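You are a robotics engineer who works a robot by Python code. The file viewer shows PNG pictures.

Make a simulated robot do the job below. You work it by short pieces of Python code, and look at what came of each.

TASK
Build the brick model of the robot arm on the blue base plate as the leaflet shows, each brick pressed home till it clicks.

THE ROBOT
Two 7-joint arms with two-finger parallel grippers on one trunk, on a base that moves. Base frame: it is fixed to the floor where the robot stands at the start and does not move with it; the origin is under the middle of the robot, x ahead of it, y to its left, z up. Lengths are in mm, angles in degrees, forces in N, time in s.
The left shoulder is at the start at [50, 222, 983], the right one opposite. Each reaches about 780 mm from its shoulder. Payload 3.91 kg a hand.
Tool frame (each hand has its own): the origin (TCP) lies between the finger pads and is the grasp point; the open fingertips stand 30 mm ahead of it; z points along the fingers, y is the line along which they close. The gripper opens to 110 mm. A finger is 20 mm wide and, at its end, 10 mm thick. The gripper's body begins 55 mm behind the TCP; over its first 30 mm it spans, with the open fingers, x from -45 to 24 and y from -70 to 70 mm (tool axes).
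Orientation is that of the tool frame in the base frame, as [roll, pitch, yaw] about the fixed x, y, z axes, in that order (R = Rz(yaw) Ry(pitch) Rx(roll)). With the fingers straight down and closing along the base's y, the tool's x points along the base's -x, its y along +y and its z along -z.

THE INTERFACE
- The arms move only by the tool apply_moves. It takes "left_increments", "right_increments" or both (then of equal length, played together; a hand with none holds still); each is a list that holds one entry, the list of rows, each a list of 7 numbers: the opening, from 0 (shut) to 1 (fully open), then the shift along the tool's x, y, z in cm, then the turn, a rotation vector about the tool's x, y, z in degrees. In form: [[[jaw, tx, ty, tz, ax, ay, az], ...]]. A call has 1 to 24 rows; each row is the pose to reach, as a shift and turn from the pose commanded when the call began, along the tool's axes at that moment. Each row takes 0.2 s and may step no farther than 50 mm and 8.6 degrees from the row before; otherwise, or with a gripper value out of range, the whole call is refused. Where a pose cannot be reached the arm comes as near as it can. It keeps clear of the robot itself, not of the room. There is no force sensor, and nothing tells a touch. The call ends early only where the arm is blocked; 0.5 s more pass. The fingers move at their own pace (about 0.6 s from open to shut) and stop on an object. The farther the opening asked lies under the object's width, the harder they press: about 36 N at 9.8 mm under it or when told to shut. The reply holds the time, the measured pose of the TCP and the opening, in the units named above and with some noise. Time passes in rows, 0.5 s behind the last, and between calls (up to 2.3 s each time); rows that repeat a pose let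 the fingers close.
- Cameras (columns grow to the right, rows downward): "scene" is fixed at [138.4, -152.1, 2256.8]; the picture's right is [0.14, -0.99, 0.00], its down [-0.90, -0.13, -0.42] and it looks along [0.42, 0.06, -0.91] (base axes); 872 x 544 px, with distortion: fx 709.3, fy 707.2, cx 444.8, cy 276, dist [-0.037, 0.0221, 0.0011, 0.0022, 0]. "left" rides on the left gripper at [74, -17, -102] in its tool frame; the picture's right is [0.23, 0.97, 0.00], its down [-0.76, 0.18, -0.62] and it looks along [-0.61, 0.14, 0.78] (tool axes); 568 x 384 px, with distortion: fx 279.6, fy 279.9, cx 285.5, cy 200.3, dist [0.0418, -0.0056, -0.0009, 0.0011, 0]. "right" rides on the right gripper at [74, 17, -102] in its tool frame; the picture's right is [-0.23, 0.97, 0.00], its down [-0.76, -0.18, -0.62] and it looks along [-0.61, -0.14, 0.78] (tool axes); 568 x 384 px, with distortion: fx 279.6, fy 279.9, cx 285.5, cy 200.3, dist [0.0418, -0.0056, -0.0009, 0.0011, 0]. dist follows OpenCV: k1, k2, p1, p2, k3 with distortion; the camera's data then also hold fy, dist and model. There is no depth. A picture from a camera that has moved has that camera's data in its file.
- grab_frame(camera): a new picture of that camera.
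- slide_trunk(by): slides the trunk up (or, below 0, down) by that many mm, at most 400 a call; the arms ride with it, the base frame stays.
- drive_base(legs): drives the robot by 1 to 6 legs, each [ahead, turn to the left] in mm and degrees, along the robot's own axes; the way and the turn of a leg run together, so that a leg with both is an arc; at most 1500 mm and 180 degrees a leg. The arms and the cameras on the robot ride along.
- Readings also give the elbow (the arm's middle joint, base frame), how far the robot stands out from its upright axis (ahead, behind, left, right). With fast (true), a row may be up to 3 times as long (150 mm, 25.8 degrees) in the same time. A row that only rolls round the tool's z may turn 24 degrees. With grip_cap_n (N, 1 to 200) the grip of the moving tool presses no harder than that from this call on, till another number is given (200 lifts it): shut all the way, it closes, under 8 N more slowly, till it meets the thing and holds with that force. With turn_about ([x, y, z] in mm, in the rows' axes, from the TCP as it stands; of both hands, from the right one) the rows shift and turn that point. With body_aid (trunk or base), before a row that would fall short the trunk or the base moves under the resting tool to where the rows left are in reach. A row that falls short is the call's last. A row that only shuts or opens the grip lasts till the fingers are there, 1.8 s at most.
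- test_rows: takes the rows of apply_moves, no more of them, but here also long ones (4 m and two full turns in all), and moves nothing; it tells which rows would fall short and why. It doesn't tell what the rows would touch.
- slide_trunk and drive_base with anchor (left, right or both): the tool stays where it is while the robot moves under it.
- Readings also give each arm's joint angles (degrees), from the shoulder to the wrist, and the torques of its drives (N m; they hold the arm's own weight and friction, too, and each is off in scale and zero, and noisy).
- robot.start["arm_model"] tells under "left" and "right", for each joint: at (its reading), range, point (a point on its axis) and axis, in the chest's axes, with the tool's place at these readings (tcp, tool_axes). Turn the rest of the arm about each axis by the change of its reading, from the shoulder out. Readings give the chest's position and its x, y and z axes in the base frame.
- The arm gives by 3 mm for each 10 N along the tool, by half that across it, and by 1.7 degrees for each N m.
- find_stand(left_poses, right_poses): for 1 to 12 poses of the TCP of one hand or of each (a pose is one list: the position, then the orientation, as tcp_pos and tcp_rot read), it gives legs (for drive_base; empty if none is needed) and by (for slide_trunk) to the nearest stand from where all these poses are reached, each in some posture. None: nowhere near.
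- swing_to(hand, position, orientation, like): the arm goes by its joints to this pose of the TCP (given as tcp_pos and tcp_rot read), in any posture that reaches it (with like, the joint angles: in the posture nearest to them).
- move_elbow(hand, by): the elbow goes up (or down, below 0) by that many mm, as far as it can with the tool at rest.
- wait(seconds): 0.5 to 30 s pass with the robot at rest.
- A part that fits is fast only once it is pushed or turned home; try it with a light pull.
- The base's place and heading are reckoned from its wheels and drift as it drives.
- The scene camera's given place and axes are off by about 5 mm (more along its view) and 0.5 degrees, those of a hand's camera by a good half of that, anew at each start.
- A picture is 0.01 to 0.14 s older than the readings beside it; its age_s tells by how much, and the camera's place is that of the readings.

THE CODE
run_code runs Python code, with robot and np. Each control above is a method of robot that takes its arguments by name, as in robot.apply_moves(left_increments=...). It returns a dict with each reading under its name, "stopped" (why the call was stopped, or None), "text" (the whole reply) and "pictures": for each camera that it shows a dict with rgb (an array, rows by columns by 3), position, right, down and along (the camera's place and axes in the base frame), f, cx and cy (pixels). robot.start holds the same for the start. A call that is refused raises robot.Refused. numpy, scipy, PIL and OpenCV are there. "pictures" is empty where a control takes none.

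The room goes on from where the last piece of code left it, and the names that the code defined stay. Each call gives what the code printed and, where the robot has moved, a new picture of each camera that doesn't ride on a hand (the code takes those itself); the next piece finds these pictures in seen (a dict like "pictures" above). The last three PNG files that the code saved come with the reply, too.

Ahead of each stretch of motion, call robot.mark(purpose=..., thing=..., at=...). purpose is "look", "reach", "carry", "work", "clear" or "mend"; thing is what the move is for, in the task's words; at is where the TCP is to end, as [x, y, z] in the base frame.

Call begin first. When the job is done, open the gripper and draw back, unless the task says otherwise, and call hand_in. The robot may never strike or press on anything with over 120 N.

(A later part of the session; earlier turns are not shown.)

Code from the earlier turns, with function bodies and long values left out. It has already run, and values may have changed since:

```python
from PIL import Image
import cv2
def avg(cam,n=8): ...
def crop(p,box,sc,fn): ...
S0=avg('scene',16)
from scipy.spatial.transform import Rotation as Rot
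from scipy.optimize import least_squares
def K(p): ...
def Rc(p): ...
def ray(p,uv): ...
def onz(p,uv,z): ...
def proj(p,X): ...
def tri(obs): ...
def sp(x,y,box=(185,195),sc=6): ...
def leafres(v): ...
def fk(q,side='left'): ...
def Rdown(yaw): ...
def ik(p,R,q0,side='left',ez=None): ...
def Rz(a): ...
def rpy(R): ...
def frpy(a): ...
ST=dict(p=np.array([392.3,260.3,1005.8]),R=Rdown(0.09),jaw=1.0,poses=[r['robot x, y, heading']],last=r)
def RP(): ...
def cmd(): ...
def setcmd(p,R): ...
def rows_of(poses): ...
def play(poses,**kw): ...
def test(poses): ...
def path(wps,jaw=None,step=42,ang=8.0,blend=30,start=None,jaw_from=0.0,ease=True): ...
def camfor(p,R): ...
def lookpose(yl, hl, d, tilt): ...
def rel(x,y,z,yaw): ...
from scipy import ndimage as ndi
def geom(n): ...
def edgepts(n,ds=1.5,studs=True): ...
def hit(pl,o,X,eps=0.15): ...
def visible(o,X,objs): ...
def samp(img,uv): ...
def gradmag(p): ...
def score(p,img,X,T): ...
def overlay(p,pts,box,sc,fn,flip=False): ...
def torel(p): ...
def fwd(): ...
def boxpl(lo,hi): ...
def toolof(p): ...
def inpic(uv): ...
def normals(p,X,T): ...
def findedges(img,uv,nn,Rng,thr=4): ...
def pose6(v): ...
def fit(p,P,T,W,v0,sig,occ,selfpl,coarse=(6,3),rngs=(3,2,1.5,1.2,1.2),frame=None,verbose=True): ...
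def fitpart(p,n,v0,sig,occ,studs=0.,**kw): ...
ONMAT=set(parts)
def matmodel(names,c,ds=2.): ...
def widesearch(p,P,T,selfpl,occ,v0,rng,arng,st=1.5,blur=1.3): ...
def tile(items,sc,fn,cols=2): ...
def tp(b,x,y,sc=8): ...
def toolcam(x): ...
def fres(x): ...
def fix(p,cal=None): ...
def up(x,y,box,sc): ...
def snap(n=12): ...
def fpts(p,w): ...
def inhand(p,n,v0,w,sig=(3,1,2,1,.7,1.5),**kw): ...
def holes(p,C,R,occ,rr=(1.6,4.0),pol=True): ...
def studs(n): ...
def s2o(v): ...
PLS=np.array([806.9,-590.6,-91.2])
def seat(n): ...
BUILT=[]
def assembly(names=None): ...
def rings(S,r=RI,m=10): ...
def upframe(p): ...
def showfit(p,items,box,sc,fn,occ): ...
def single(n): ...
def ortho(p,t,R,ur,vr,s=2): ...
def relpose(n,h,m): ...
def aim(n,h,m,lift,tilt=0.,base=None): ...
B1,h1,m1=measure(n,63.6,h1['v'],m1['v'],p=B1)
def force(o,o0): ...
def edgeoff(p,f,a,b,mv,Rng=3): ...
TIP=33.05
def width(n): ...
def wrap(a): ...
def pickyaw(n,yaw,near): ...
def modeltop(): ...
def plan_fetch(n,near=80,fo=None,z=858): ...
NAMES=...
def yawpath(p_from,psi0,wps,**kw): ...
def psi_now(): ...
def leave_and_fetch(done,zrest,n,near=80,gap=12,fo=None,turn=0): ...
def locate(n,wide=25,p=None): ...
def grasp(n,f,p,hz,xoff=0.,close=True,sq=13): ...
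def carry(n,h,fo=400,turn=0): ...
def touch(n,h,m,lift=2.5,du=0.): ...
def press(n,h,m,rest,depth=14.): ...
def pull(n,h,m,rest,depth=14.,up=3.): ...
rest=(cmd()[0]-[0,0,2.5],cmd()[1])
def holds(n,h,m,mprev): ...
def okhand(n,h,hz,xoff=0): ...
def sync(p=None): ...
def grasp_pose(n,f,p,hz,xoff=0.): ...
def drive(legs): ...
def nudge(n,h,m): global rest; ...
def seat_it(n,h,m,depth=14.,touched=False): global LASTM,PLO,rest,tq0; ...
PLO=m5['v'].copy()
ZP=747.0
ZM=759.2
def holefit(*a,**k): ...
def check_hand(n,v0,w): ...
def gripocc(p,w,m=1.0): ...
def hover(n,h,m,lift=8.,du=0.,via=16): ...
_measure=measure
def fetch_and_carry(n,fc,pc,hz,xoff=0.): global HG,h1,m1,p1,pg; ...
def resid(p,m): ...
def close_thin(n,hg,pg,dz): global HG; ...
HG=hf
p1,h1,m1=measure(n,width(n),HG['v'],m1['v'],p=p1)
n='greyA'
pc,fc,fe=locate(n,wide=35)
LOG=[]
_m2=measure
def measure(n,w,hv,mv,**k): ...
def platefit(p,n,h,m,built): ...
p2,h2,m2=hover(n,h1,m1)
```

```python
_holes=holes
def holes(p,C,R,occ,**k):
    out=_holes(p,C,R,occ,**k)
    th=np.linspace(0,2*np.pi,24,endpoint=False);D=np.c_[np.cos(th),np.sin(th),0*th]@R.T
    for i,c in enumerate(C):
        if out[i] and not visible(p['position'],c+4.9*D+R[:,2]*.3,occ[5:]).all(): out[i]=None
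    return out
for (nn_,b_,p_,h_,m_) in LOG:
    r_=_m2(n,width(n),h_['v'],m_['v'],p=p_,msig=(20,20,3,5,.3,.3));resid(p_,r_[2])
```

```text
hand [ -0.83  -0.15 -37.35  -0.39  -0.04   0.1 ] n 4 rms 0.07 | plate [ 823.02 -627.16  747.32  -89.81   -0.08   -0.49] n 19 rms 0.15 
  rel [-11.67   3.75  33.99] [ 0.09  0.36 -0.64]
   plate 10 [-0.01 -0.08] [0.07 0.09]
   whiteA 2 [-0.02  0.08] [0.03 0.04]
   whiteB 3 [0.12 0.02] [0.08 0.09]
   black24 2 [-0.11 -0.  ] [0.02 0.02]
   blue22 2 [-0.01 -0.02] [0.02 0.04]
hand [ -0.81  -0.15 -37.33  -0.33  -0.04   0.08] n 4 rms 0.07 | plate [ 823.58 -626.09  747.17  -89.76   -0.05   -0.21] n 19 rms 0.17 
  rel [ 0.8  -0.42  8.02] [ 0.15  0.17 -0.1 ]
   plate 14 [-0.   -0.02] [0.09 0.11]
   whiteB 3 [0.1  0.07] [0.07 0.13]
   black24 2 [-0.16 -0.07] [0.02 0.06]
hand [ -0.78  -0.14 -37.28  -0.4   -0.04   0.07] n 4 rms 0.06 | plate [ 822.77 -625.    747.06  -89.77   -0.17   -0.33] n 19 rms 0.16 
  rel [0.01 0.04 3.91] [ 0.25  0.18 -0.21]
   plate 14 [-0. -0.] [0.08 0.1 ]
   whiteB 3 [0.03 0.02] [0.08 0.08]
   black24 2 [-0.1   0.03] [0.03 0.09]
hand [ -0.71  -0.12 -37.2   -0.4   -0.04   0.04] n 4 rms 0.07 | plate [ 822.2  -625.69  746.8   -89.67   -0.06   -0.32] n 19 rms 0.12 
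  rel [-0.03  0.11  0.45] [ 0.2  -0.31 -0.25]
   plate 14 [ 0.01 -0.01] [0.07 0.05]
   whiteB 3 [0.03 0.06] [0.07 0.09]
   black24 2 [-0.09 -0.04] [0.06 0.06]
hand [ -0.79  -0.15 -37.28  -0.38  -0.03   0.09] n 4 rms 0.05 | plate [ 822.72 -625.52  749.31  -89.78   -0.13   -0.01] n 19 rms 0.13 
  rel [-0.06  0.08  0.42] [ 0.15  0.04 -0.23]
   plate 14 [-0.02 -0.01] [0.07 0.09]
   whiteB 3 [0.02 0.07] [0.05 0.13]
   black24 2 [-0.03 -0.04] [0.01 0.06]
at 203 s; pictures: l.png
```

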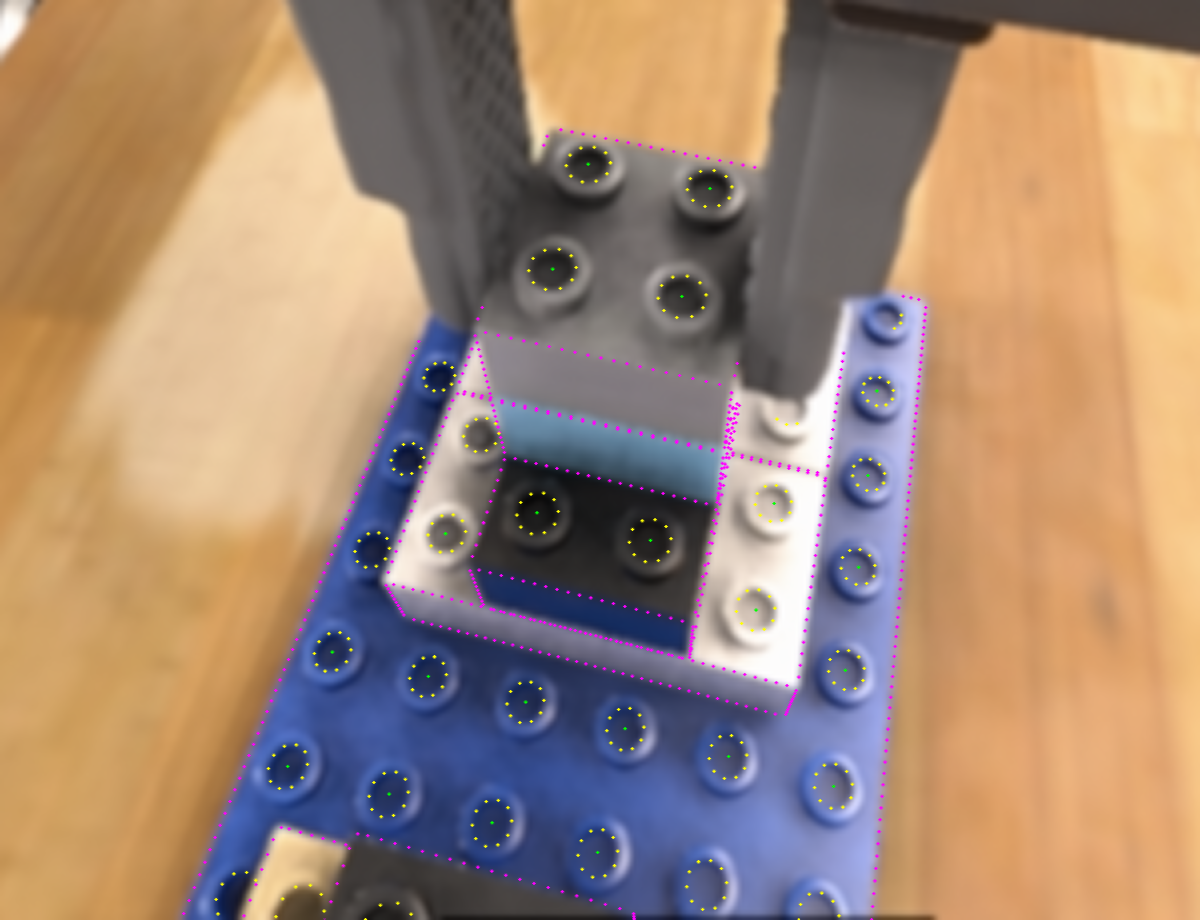

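```python
leave_and_fetch(n,rest[0][2],'whiteP',near=80,gap=12)
n='whiteP';pc,fc,fe=locate(n,wide=35)
```

```text
fetch whiteP drive -899 rel [275.49 338.12 858.  ] psi 94.0 rows 7
t 203.4 tcp [822.8, -594.2, 848.0] err [ 0.18 -0.55  0.6 ] rot err [-0.13 -0.05 -0.36] w 43.9 q [65.8, 73.0, -89.2, 82.7, -94.5, 66.8, 6.5] stopped None
t 205.3 tcp [680.9, -469.4, 859.1] err [2.31 1.11 1.1 ] rot err [-0.28 -0.32 -0.19] w 43.9 q [58.9, 85.7, -92.3, 128.0, -114.3, 65.9, 47.1] stopped None
t 210.1 base [242.5, 678.3, -85.0] tcp [606.2, 431.8, 858.1] [-179.7, -0.4, -85.6] stopped None
shift [-5.  4.] turn 0.0 | edges [608.45 428.9  759.63 -86.16] rms 0.29 n 154
holes [608.36 429.01 759.   -86.01] n 4 rms 0.05 sd [0.11 0.31 0.86 0.31]
tool [605.84 430.93 858.39] cmd [606.2 431.8 858.1]
at 210 s; pictures: scene, l.png
```

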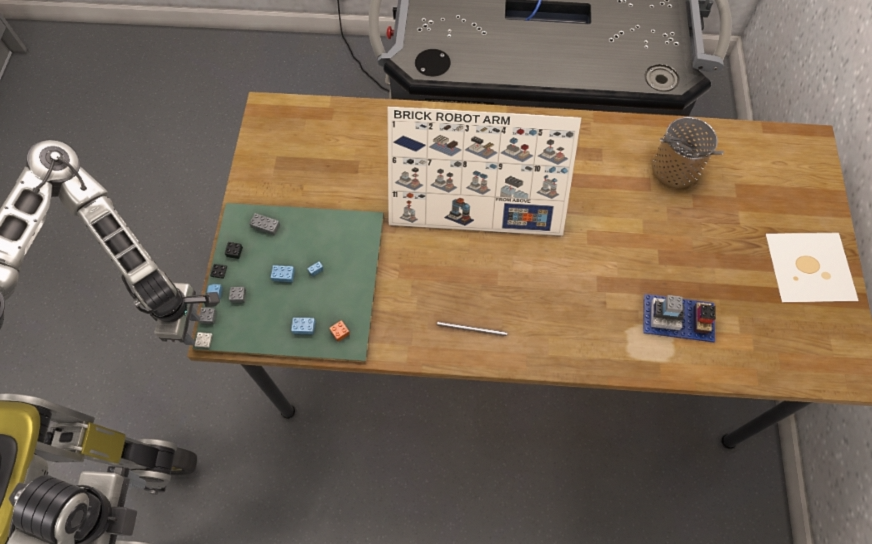

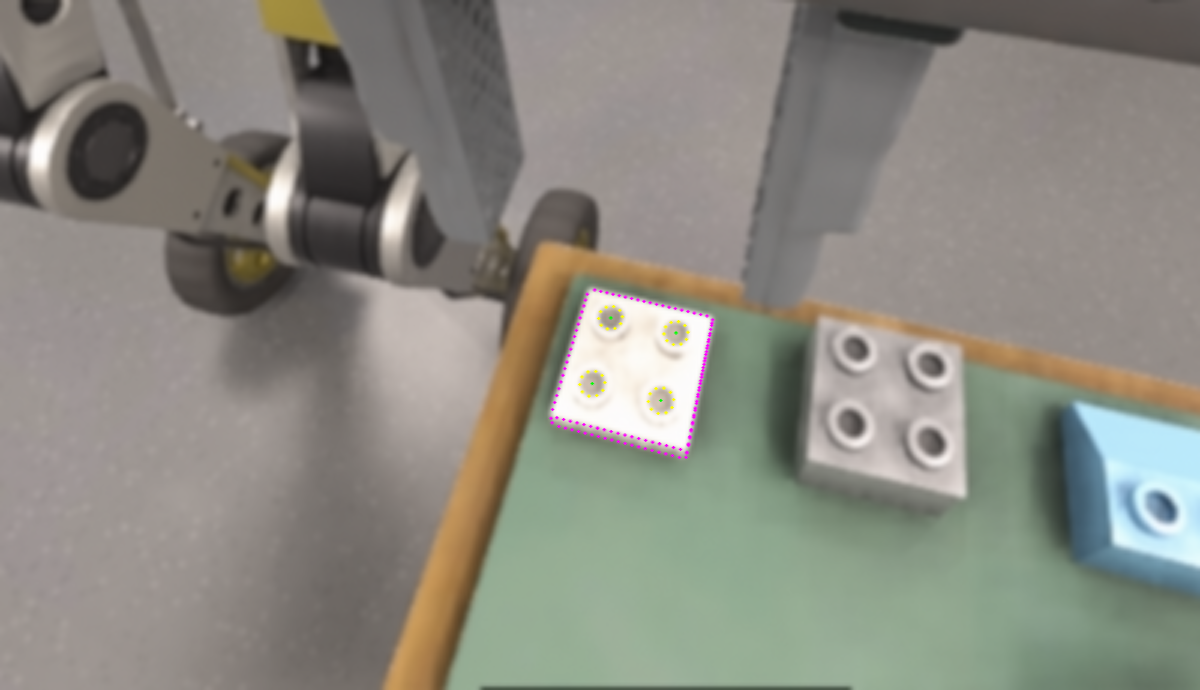

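```python
print('rear wheel edge (robot axes)',torel(onz(pc,up(598,235,(100,0,500,230),3),100)),'leg foot',torel(np.r_[s2o([628,427,0])[:2],0]),'plate',torel(np.r_[PLO[:2],0]))
pg,hg=grasp(n,fc,pc,-35.3,close=False)
print(pg['tool'][0][2]-ZM,ST['last']['left_tcp_pos'][2]-ZM)
```

```text
rear wheel edge (robot axes) [-91.66 215.25 100.  ] leg foot [322.45 365.77   0.  ] plate [1349.43  464.4     0.  ]
t 211.9 tcp [610.2, 430.5, 794.2] err [1.48 0.62 0.19] rot err [-0.28 -0.22 -0.43] w 43.9 q [52.3, 78.8, -95.6, 118.7, -120.9, 57.7, 48.4] stopped None
in hand: edges [ -0.79  -0.25 -34.53  -0.26  -0.04   0.08] holes [ -0.95  -0.32 -35.24  -0.35   0.04  -0.02] n 4 rms 0.07 part z 760.8
36.80425714008015 35.0
at 212 s; pictures: scene, h.png
```

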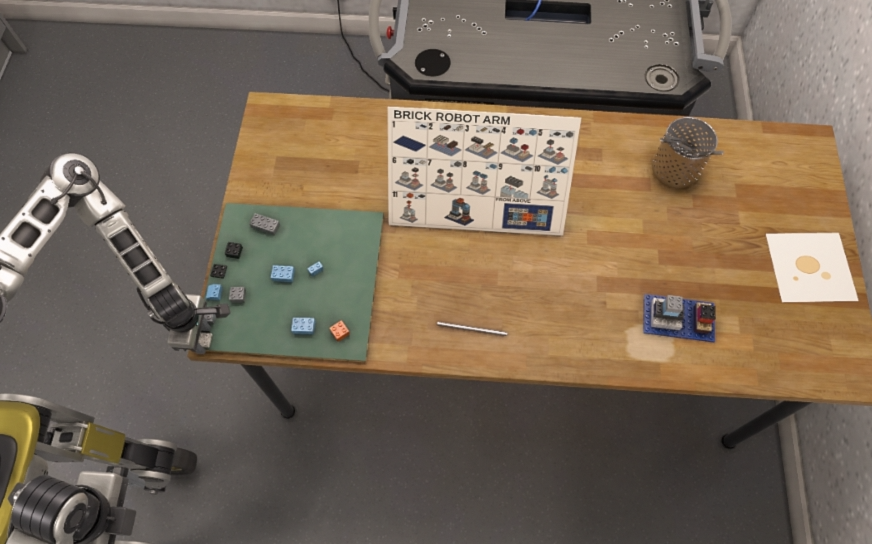

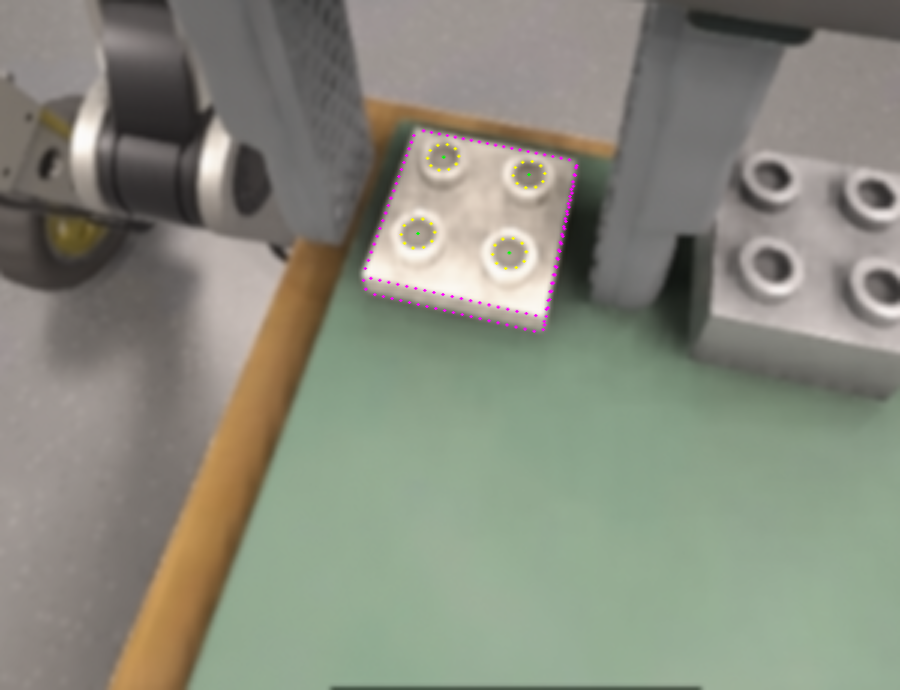

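```python
close_thin(n,hg,pg,1.4)
def free_roll(n):
    global HG
    p=snap();HG=holefit(p,studs(n),HG['v'],[3,.4,.6,.6,3,.5],gripocc(p,width(n),.3),frame=upframe(p));print('with free roll',HG['v'],HG['rms'])
free_roll(n)
if okhand(n,HG,-34.2):
    carry(n,HG);p1,h1,m1=measure(n,width(n),HG['v'],PLO,wide=28)
```

```text
t 212.8 tcp [610.3, 430.8, 793.7] err [ 1.84 -0.01  1.09] rot err [-0.29 -0.22 -0.58] w 30.8 q [52.1, 78.8, -95.7, 118.7, -121.1, 57.5, 48.0] stopped None
in hand: edges [ -0.22   0.08 -32.98  -0.67  -0.02   0.17] holes [  0.05   0.17 -32.69  -0.42  -0.06   0.12] n 4 rms 0.20 part z 761.3
34.79725581119078 34.5
with free roll [  0.    -0.05 -32.69  -0.2   -1.27   0.36] 0.14184495186130724
carry whiteP drive 997 rel [400.   460.43 885.29] rows 7
t 214.7 tcp [737.3, 319.8, 885.6] err [ 1.33 -0.35  0.31] rot err [-0.4 -0.3 -0.5] w 30.8 q [64.3, 77.3, -82.0, 91.4, -96.6, 72.8, 9.4] stopped None
t 219.9 base [332.0, -319.1, -85.2] tcp [823.1, -678.1, 886.2] [-179.7, -0.5, -90.6] stopped None
hand [ -0.14  -0.15 -32.91  -0.39  -1.3    0.38] n 4 rms 0.07 | plate [ 822.02 -617.95  747.6   -89.68    0.02   -0.03] n 14 rms 0.20 
  rel [13.24 -0.38 48.43] [-1.03  0.   -1.11]
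at 220 s; pictures: scene, h.png, l.png
```

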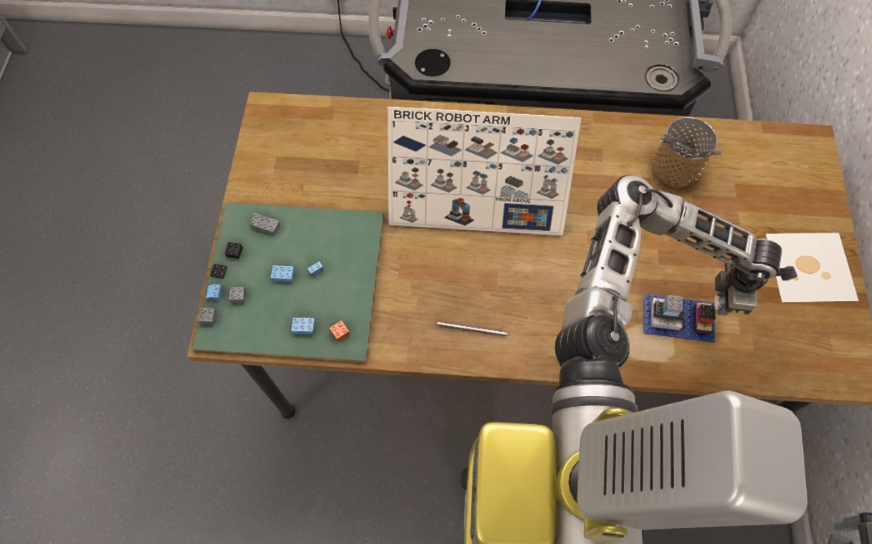

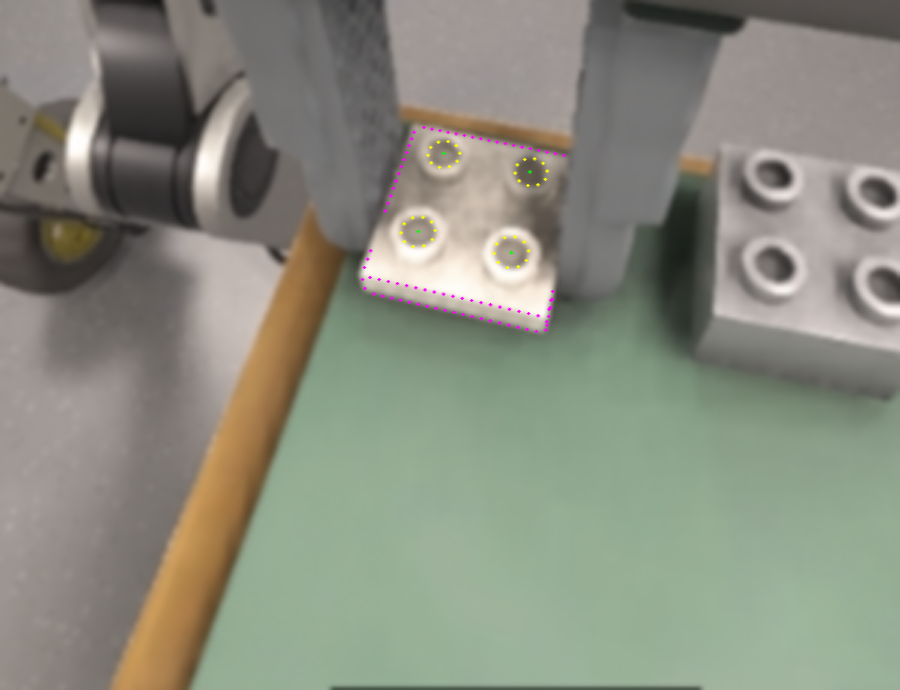

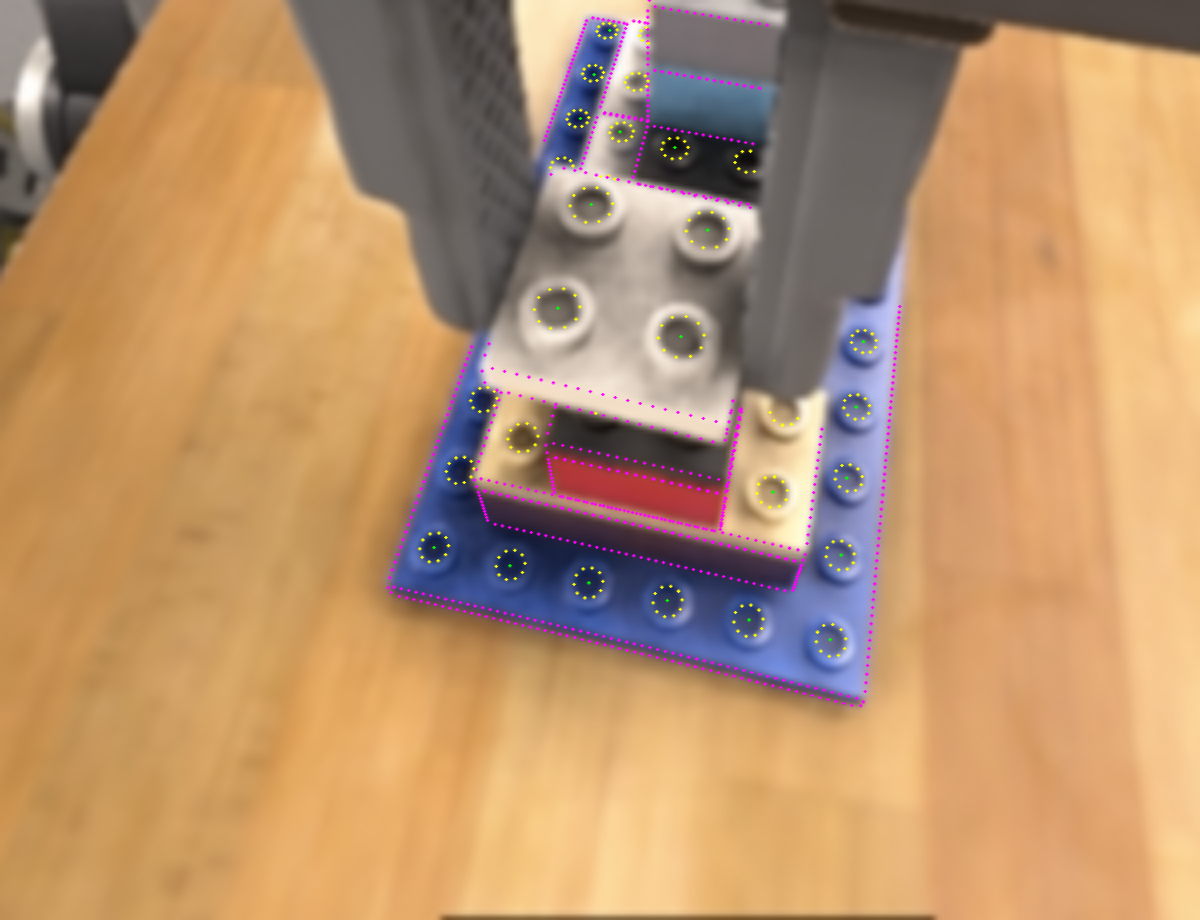

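```python
HG['v'][2]=-33.7
_measure.__defaults__=((20,20,3,5,.15,.15),(3,.4,.25,.5,1.5,.3),None,0)
p1,h1,m1=measure(n,width(n),HG['v'],m1['v'],p=p1)
p2,h2,m2=hover(n,h1,m1)
ok=seat_it(n,h2,m2,depth=15)
```

```text
hand [ -0.56  -0.29 -33.6   -0.36  -1.57   0.49] n 4 rms 0.07 | plate [ 822.01 -617.94  747.58  -89.67    0.02   -0.03] n 14 rms 0.20 
  rel [12.83 -0.5  47.76] [-1.3   0.12 -1.09]
t 221.6 tcp [824.8, -666.0, 846.5] err [ 1.28 -0.76  0.06] rot err [-0.49 -0.41 -0.59] w 30.8 q [59.6, 77.0, -84.0, 90.5, -97.8, 66.1, 10.5] stopped None
hand [ -0.57  -0.31 -33.6   -0.25  -1.74   0.48] n 4 rms 0.06 | plate [ 822.81 -617.45  747.17  -89.67   -0.03    0.  ] n 13 rms 0.09 
  rel [-0.17  0.81  8.48] [-1.33  0.06 -0.15]
t 222.5 tcp [824.0, -666.3, 841.0] err [ 1.62 -0.69  0.55] rot err [-0.46 -0.24 -0.73] w 30.8 q [59.1, 76.4, -84.3, 90.3, -98.8, 65.6, 11.3] stopped None
hand [ -0.56  -0.3  -33.59  -0.27  -1.66   0.51] n 4 rms 0.08 | plate [ 822.25 -617.76  748.27  -89.64    0.02   -0.02] n 13 rms 0.16 
  rel [-0.44 -0.11  3.1 ] [-0.65  0.2  -0.04]
t 223.3 tcp [822.4, -665.3, 837.8] err [-0.59 -3.32 14.85] rot err [-1.05 -0.45 -0.73] w 30.8 q [58.2, 76.3, -84.2, 89.8, -99.1, 64.1, 11.1] stopped None
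hand [ -0.53  -0.31 -33.56  -0.38  -1.64   0.53] n 4 rms 0.08 | plate [ 822.47 -617.12  747.5   -89.67   -0.04    0.01] n 13 rms 0.13 
  rel [-0.63  0.09 -0.71] [-0.58 -0.48 -0.15]
  force [ -1.38  -0.45 -30.55] wrist [0.13 0.04]
t 224.3 tcp [822.1, -664.1, 839.7] err [-0.3   1.54 -1.25] rot err [-0.36 -0.04 -0.84] w 30.8 q [58.4, 76.6, -83.9, 90.6, -98.9, 65.2, 11.3] stopped None
hand [ -0.52  -0.3  -33.54  -0.34  -1.57   0.56] n 4 rms 0.09 | plate [ 822.98 -616.7   747.5   -89.68    0.06   -0.23] n 13 rms 0.13 
  rel [-0.44 -0.01 -0.34] [-0.76  0.28 -0.13]
pull: gap -0.34, model lifted 0.2 HOLDS
at 224 s; pictures: scene, pressed.png, l.png
```

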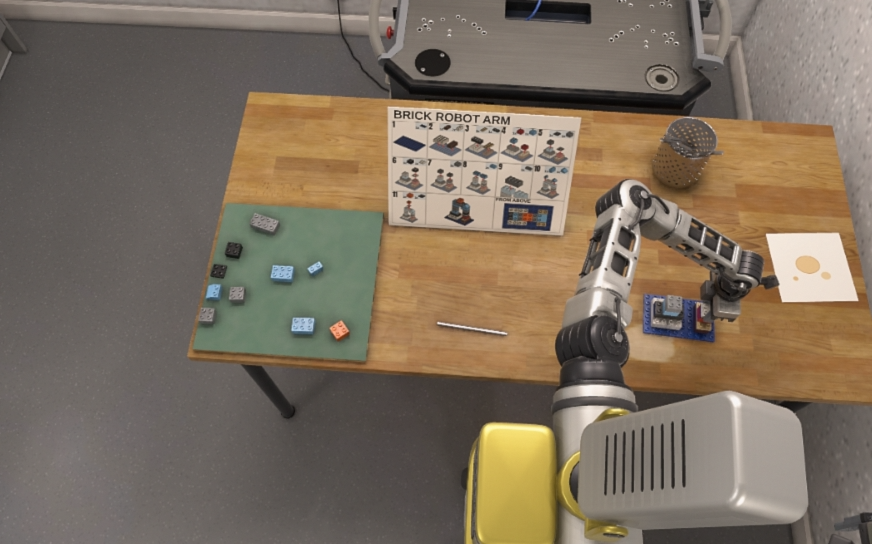

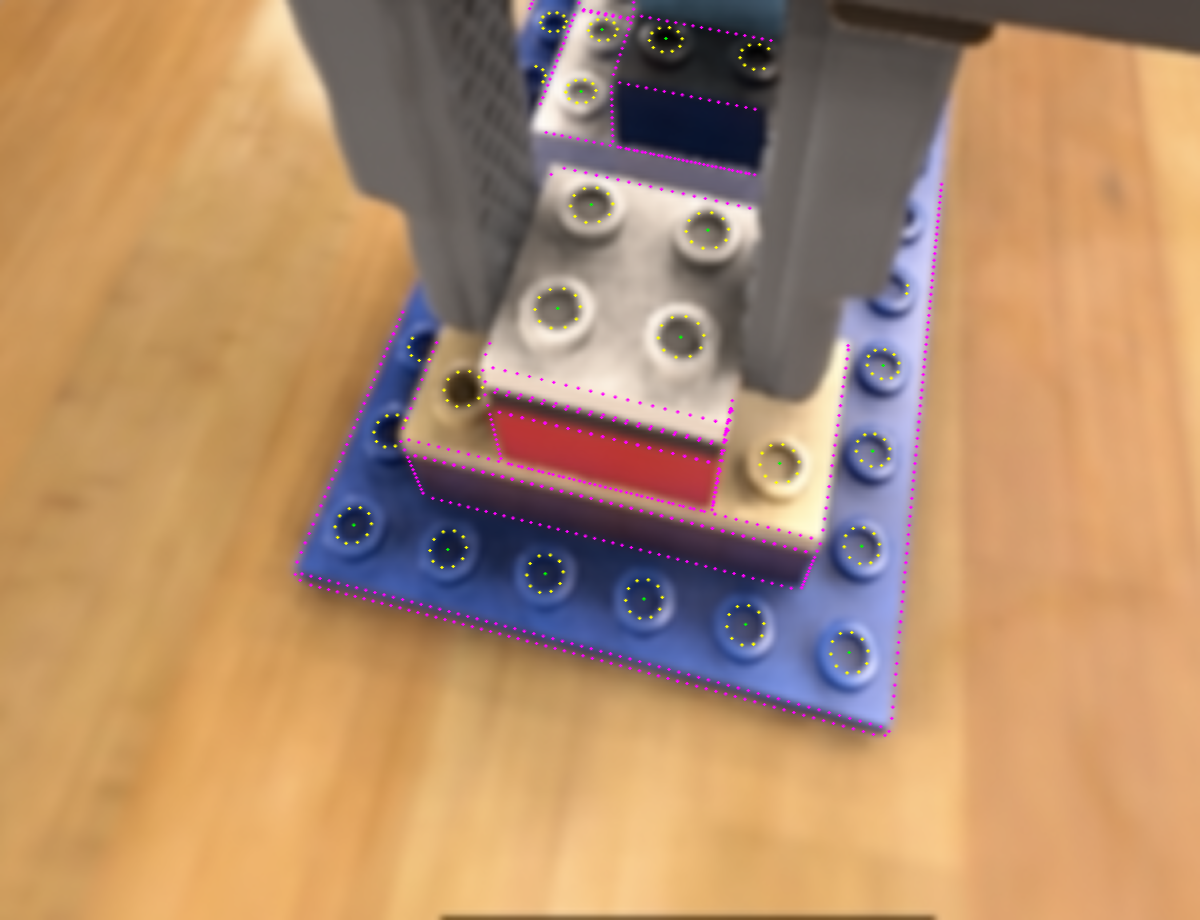

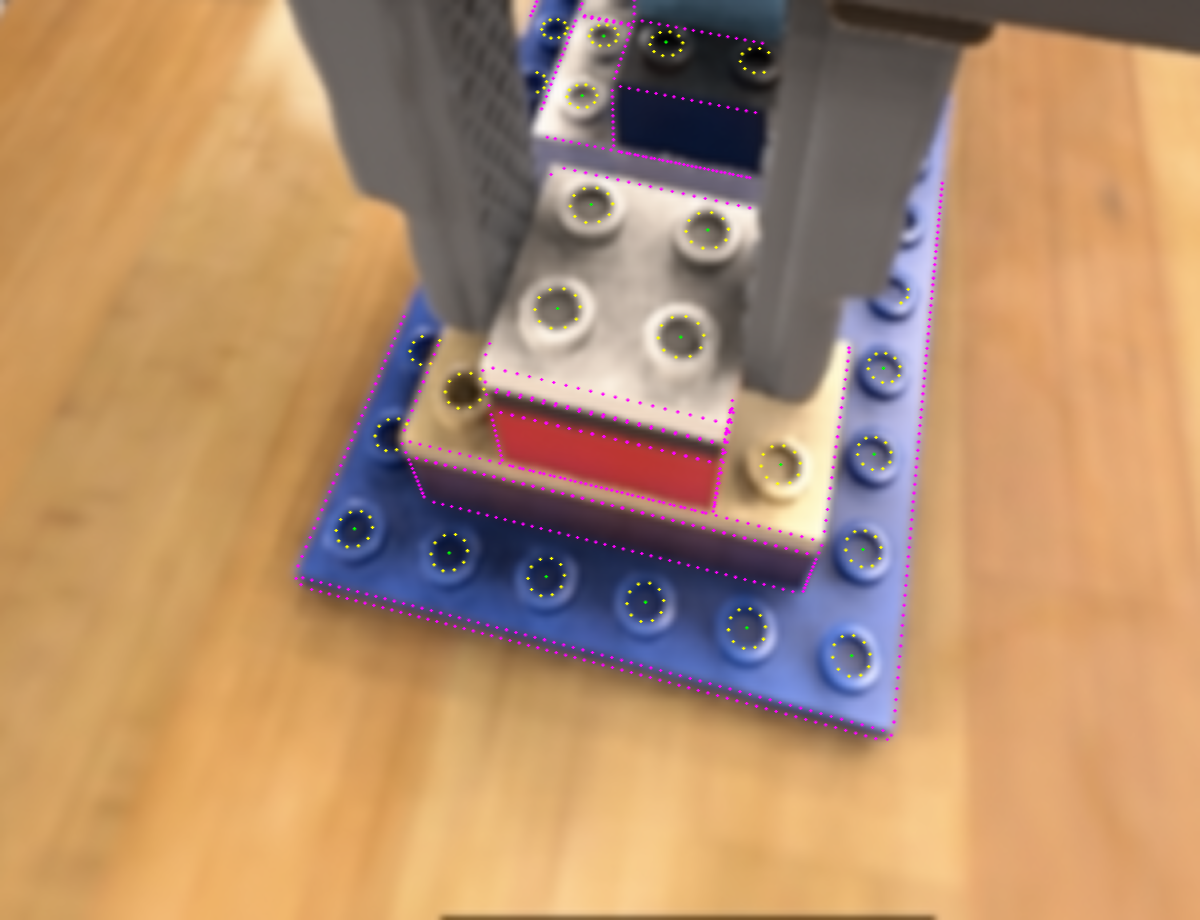

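```python
def table_lift(n,A,B):
    (pa,ha,ma),(pb,hb,mb)=A,B
    U,V=np.meshgrid(np.arange(-150,130,1.2),np.arange(-100,170,1.2));X=np.c_[U.ravel(),V.ravel(),np.full(U.size,1.)]
    X=X[(np.abs(X[:,0])>95)|(np.abs(X[:,1])>62)]
    P,T,S,oc,own=assembly()
    def ok(p,h,m):
        W=X@m['R'].T+m['t'];uv=proj(p,W)
        o=gripocc(p,width(n),5)+[([(a,b+5) for a,b in geom(n)[1]],h['t'],h['R'])]+[([(a,b+7) for a,b in pl],m['t']+m['R']@t,m['R']@R) for pl,t,R in oc]
        return visible(p['position'],W,o)&(uv[:,0]>12)&(uv[:,0]<555)&(uv[:,1]>12)&(uv[:,1]<185)&((W-p['position'])@p['along']>50)
    X=X[ok(pa,ha,ma)&ok(pb,hb,mb)]
    def hp(p):
        g=np.log(p['rgb'].mean(2)+5);return cv2.GaussianBlur(g,(0,0),.8)-cv2.GaussianBlur(g,(0,0),3.5)
    Ia,Ib=hp(pa),hp(pb);s=lambda I,uv:ndi.map_coordinates(I,[uv[:,1],uv[:,0]],order=1)
    a=s(Ia,proj(pa,X@ma['R'].T+ma['t']));c=seat(n)[0]*[1,1,0]
    def f(v):
        Y=(X-c)@Rot.from_rotvec(np.radians(v[3:])).as_matrix().T+c+v[:3]
        return s(Ib,proj(pb,Y@mb['R'].T+mb['t']))-a
    r=min([least_squares(f,[0,0,z,0,0,0],loss='soft_l1',f_scale=.005,diff_step=None,x_scale=[1,1,1,.3,.3,.3]) for z in(0.01,-2,-4)],key=lambda r:r.cost)
    return -r.x[2],r.x,np.sqrt(np.mean(r.fun**2))/a.std()
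print(table_lift(n,LOG[-2][2:],LOG[-1][2:]));print(table_lift(n,LOG[-3][2:],LOG[-2][2:]))
```

```text
(np.float64(1.0520391456716618), array([ 1.39,  0.18, -1.05,  0.  ,  0.15,  0.02]), np.float64(0.146722047705281))
(np.float64(-0.0038351007223996333), array([-0.03, -0.  ,  0.  , -0.11, -0.02, -0.02]), np.float64(0.1474661857541398))
at 224 s; pictures: none, as the robot has not moved
```

```python
def holds(n,h,m,mprev):
    d,rv=relpose(n,h,m);d0,_=relpose(n,LOG[-2][3],LOG[-2][4]);lifted,x,q=table_lift(n,LOG[-2][2:],LOG[-1][2:])
    ok=d[2]-d0[2]<.6 and lifted>.7
    print('pull: gap %.2f (pressed %.2f), model lifted %.1f (fit %.2f)'%(d[2],d0[2],lifted,q),'HOLDS' if ok else 'CHECK');return ok
pull.__defaults__=(14.,3.8)
_measure.__defaults__=((20,20,3,5,.15,.15),(3,1,.5,.5,.15,.3),None,0)
leave_and_fetch(n,rest[0][2],'black22',near=80,gap=13)
n='black22';pc,fc,fe=locate(n,wide=35)
```

```text
fetch black22 drive -822 rel [130.   564.56 858.  ] psi 90.7 rows 10
t 225.1 tcp [822.6, -664.6, 836.9] err [ 0.21  1.05 -1.05] rot err [-0.46 -0.25 -0.43] w 43.7 q [58.1, 76.3, -84.0, 90.3, -99.1, 64.8, 11.7] stopped None
t 227.6 tcp [908.9, -400.7, 855.3] err [ 3.4   0.98 -2.7 ] rot err [-0.4  -0.3  -0.51] w 43.7 q [55.4, 117.3, -105.1, 106.0, -85.5, 41.3, -20.0] stopped None
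t 232.0 base [264.7, 508.2, -86.3] tcp [836.9, 414.2, 855.8] [-179.5, -0.3, -90.6] stopped None
shift [-8.   8.5] turn 0.0 | edges [828.71 426.66 758.83 -90.48] rms 0.42 n 190
holes [828.65 426.07 759.35 -90.99] n 4 rms 0.06 sd [0.15 0.42 0.88 0.35]
tool [837.03 413.34 857.36] cmd [836.9 414.2 855.8]
at 232 s; pictures: scene, l.png
```

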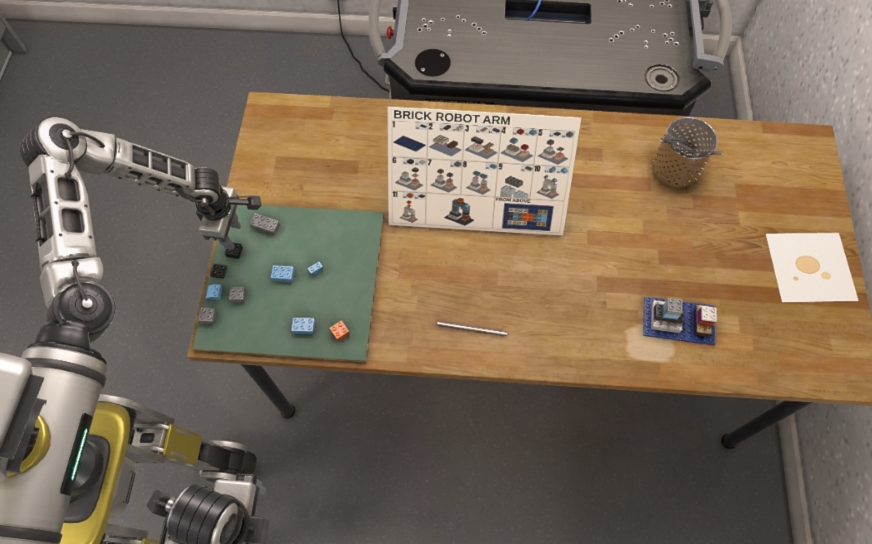

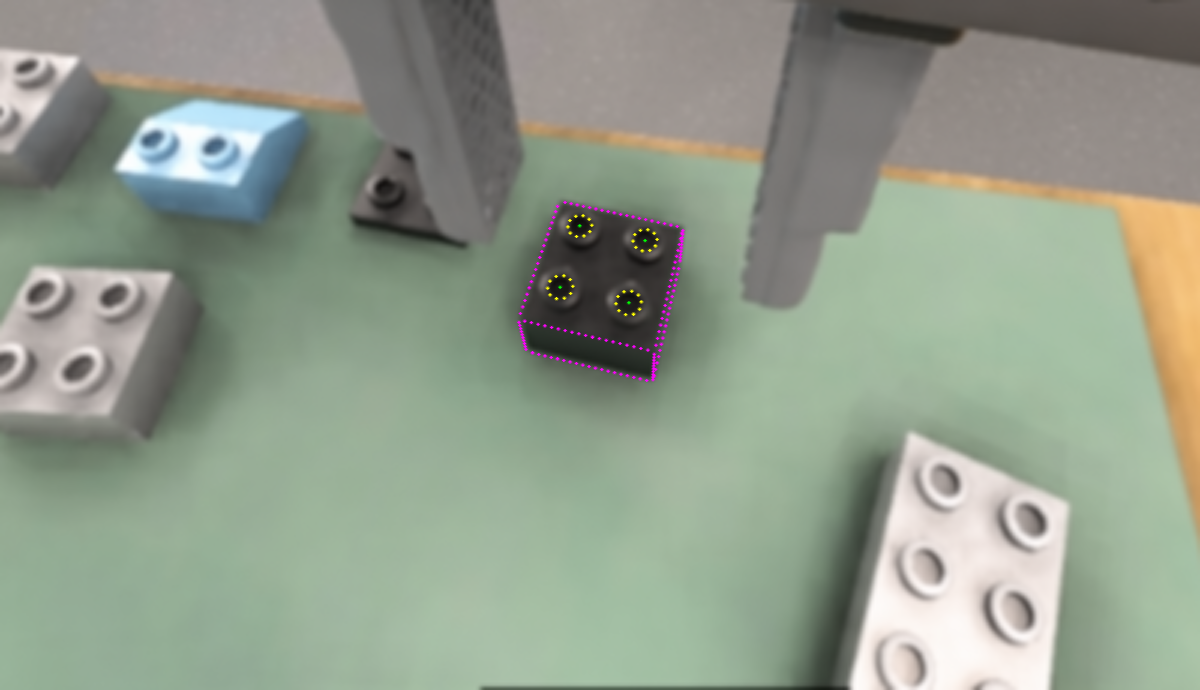

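```python
def scene_model(show=True,sc=10):
    Sx=avg('scene',8);P,T,S,oc,own=assembly()
    v=widesearch(Sx,P,T,oc,[],[PLS[0]+4,PLS[1]-2,741,PLS[2],0,0],24,4,st=1,blur=.6)
    X=P@Rz(v[3]).T+v[:3];vis=visible(Rz(v[3]).T@(Sx['position']-v[:3]),P,oc)
    if show: crop(Sx,(630,270,740,360),sc,'s.png')
    return v
def inpic(uv): return (uv[:,0]>4)&(uv[:,0]<WH[0]-5)&(uv[:,1]>5)&(uv[:,1]<WH[1]-6)
WH=(872,544);print(scene_model())
b=BUILT[:];BUILT[:]=[];P,T,S,oc,own=assembly();print(widesearch(S0,P,T,oc,[],[PLS[0]+4,PLS[1]-2,741,PLS[2],0,0],10,3,st=1,blur=.6));BUILT[:]=b
WH=(568,384)
# where the plate lay against the wood at the last picture, compared with the first
a=ortho(B1,np.array([789.42,-619.19,746.5]),Rz(-92.23),(-140,100),(-140,140),2.5);L=LOG[-5] if len(LOG)>5 else LOG[0]
b=ortho(LOG[-1][2],LOG[-1][4]['t'],LOG[-1][4]['R'],(-140,100),(-140,140),2.5)
Image.fromarray(np.clip(np.hstack([a,b]),0,255).astype(np.uint8)).save('o.png')
```

```text
[ 803.9 -598.6  741.   -90.2    0.     0. ]
[ 806.9 -590.6  741.   -90.2    0.     0. ]
at 232 s; pictures: s.png, o.png
```

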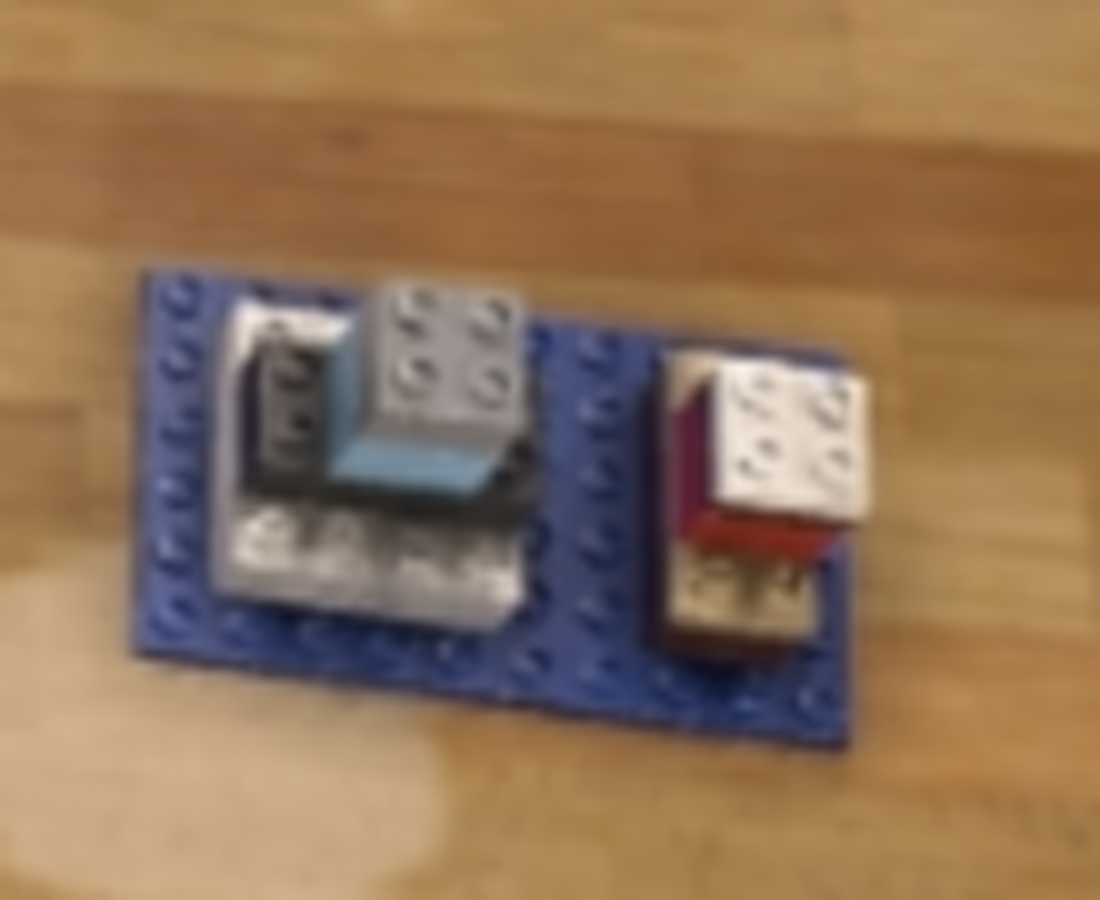

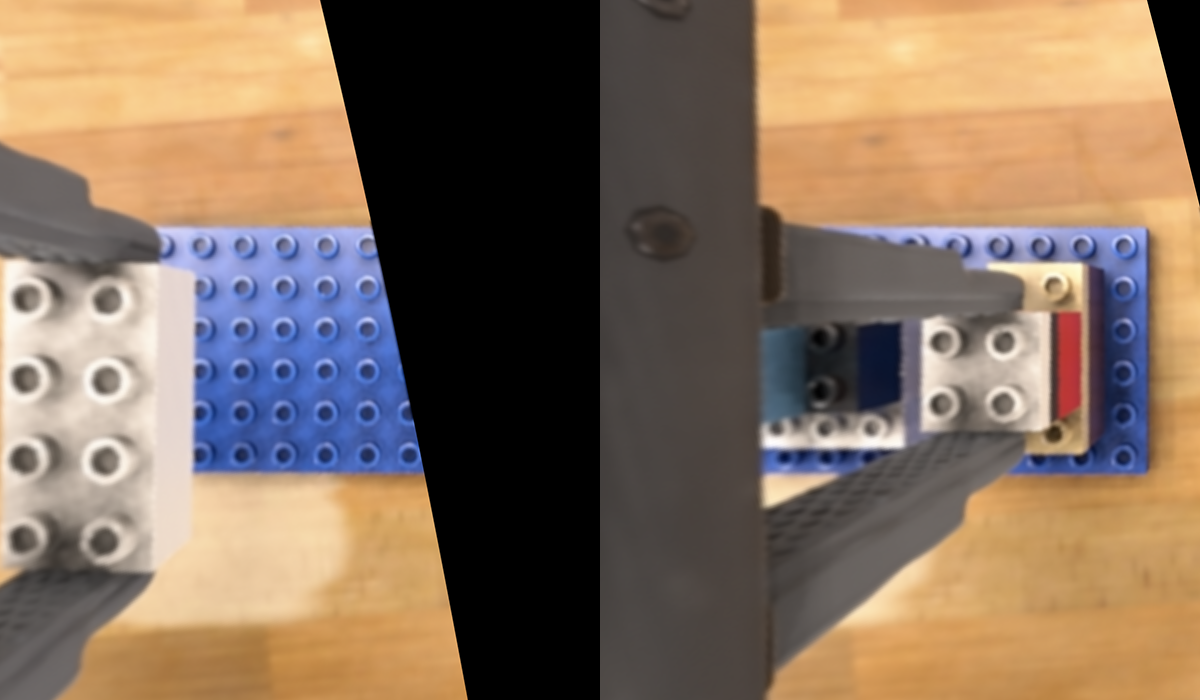

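```python
def leave_and_fetch(done,zrest,n,near=80,gap=12,fo=None,turn=0):
    p,R=cmd();p=p.copy();p[2]=zrest;jo=(width(done)+22)/110
    if done not in BUILT: BUILT.append(done)
    ONMAT.discard(done)
    tgt,d,pre,psi=plan_fetch(n,near,fo);psi-=turn
    zc=max(modeltop()+TIP+25,p[2]+45)
    first=[(p+[0,0,.5],R,ST['jaw']),(p,R,ST['jaw']),(p,R,jo),(p+[0,0,8],R,jo),(p+[0,0,26],R,jo)]
    a0=psi_now();st=p+[0,0,26];up_=np.array([p[0],p[1],zc+8])
    wps=[(up_,a0)]
    if zc>pre[2]:
        dirn=(pre-up_)*[1,1,0];L=np.linalg.norm(dirn);f=min(.8,(np.linalg.norm(seat(done)[0][:2]-[-64,0])+70)/L)
        wps.append((up_+dirn*f,a0+(psi-a0)*f))
    wps.append((pre,psi))
    j0=ST['jaw'];ST['jaw']=jo
    ps=yawpath(st,a0,wps,jaw=(width(n)+gap)/110,start=(st,R),jaw_from=.4,blend=18,step=38);ST['jaw']=j0
    print('fetch',n,'drive',round(d),'rel',torel(pre),'psi',round(psi,1),'rows',len(ps))
    chk=ps[1::2][-21:]+[ps[-1],(np.r_[pre[:2],ZM+34],Rdown(psi),.5)]
    t=robot.test_rows(left_increments=[rows_of(chk)])
    if 'every row' not in t['text']: print(t['text']);raise RuntimeError('reach')
    robot.mark(purpose='clear',thing=NAMES[done],at=st.round().tolist())
    play(first)
    global AFTER
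    AFTER=snap(8);P,T,S,oc,own=assembly();occ=gripocc(AFTER,jo*110);Pr,Tr=rings(S)
    v=widesearch(AFTER,np.vstack([P,Pr]),np.vstack([T,Tr]),oc,occ,[PLO[0],PLO[1],ZP,PLO[3],0,0],8,2,st=1,blur=.8)
    m=holefit(AFTER,S,v,(20,20,3,5,.3,.3),occ,oc,its=3);print('released: plate',m['v'],m['n'],'%.2f'%m['rms'],'moved',m['v'][:2]-PLO[:2]);resid(AFTER,m)
    showfit(AFTER,[(P,S,oc,m)],(150,0,450,230),3,'after.png',occ);LOG.append((None,list(BUILT),AFTER,None,m));PLO[:]=m['v']
    robot.mark(purpose='reach',thing=NAMES[n],at=[round(tgt[0]),round(tgt[1]),round(ZM+38)])
    play(ps);drive([[d,turn]])
fetch_and_carry(n,fc,pc,-37)
```

```text
t 234.4 tcp [828.0, 425.1, 796.2] err [-0.52 -1.83  1.41] rot err [-0.41 -0.39 -0.53] w 30.7 q [53.4, 108.5, -114.8, 101.2, -88.2, 29.0, -16.1] stopped None
in hand: edges [ -1.07  -0.32 -37.15  -0.11  -0.04  -0.01] holes [ -0.28  -0.17 -36.42   0.04  -0.06   0.15] n 4 rms 0.19 part z 760.0
carry black22 drive 807 rel [400.   481.67 889.02] rows 10
t 236.9 tcp [767.8, 139.1, 891.8] err [-3.38 -1.22  2.78] rot err [-0.3  -0.5  -0.52] w 30.7 q [63.6, 77.6, -80.3, 87.9, -95.6, 73.5, 6.6] stopped None
t 241.0 base [316.6, -282.4, -86.3] tcp [817.8, -657.5, 891.4] [-179.5, -0.2, -90.6] stopped None
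hand [ -0.44  -0.13 -36.64  -0.17  -0.09   0.18] n 4 rms 0.18 | plate [ 811.58 -614.05  747.18  -89.9    -0.19   -0.01] n 15 rms 0.13 
  rel [-4.24  5.86 43.04] [ 0.59  0.03 -0.89]
at 241 s; pictures: scene, h.png, l.png
```

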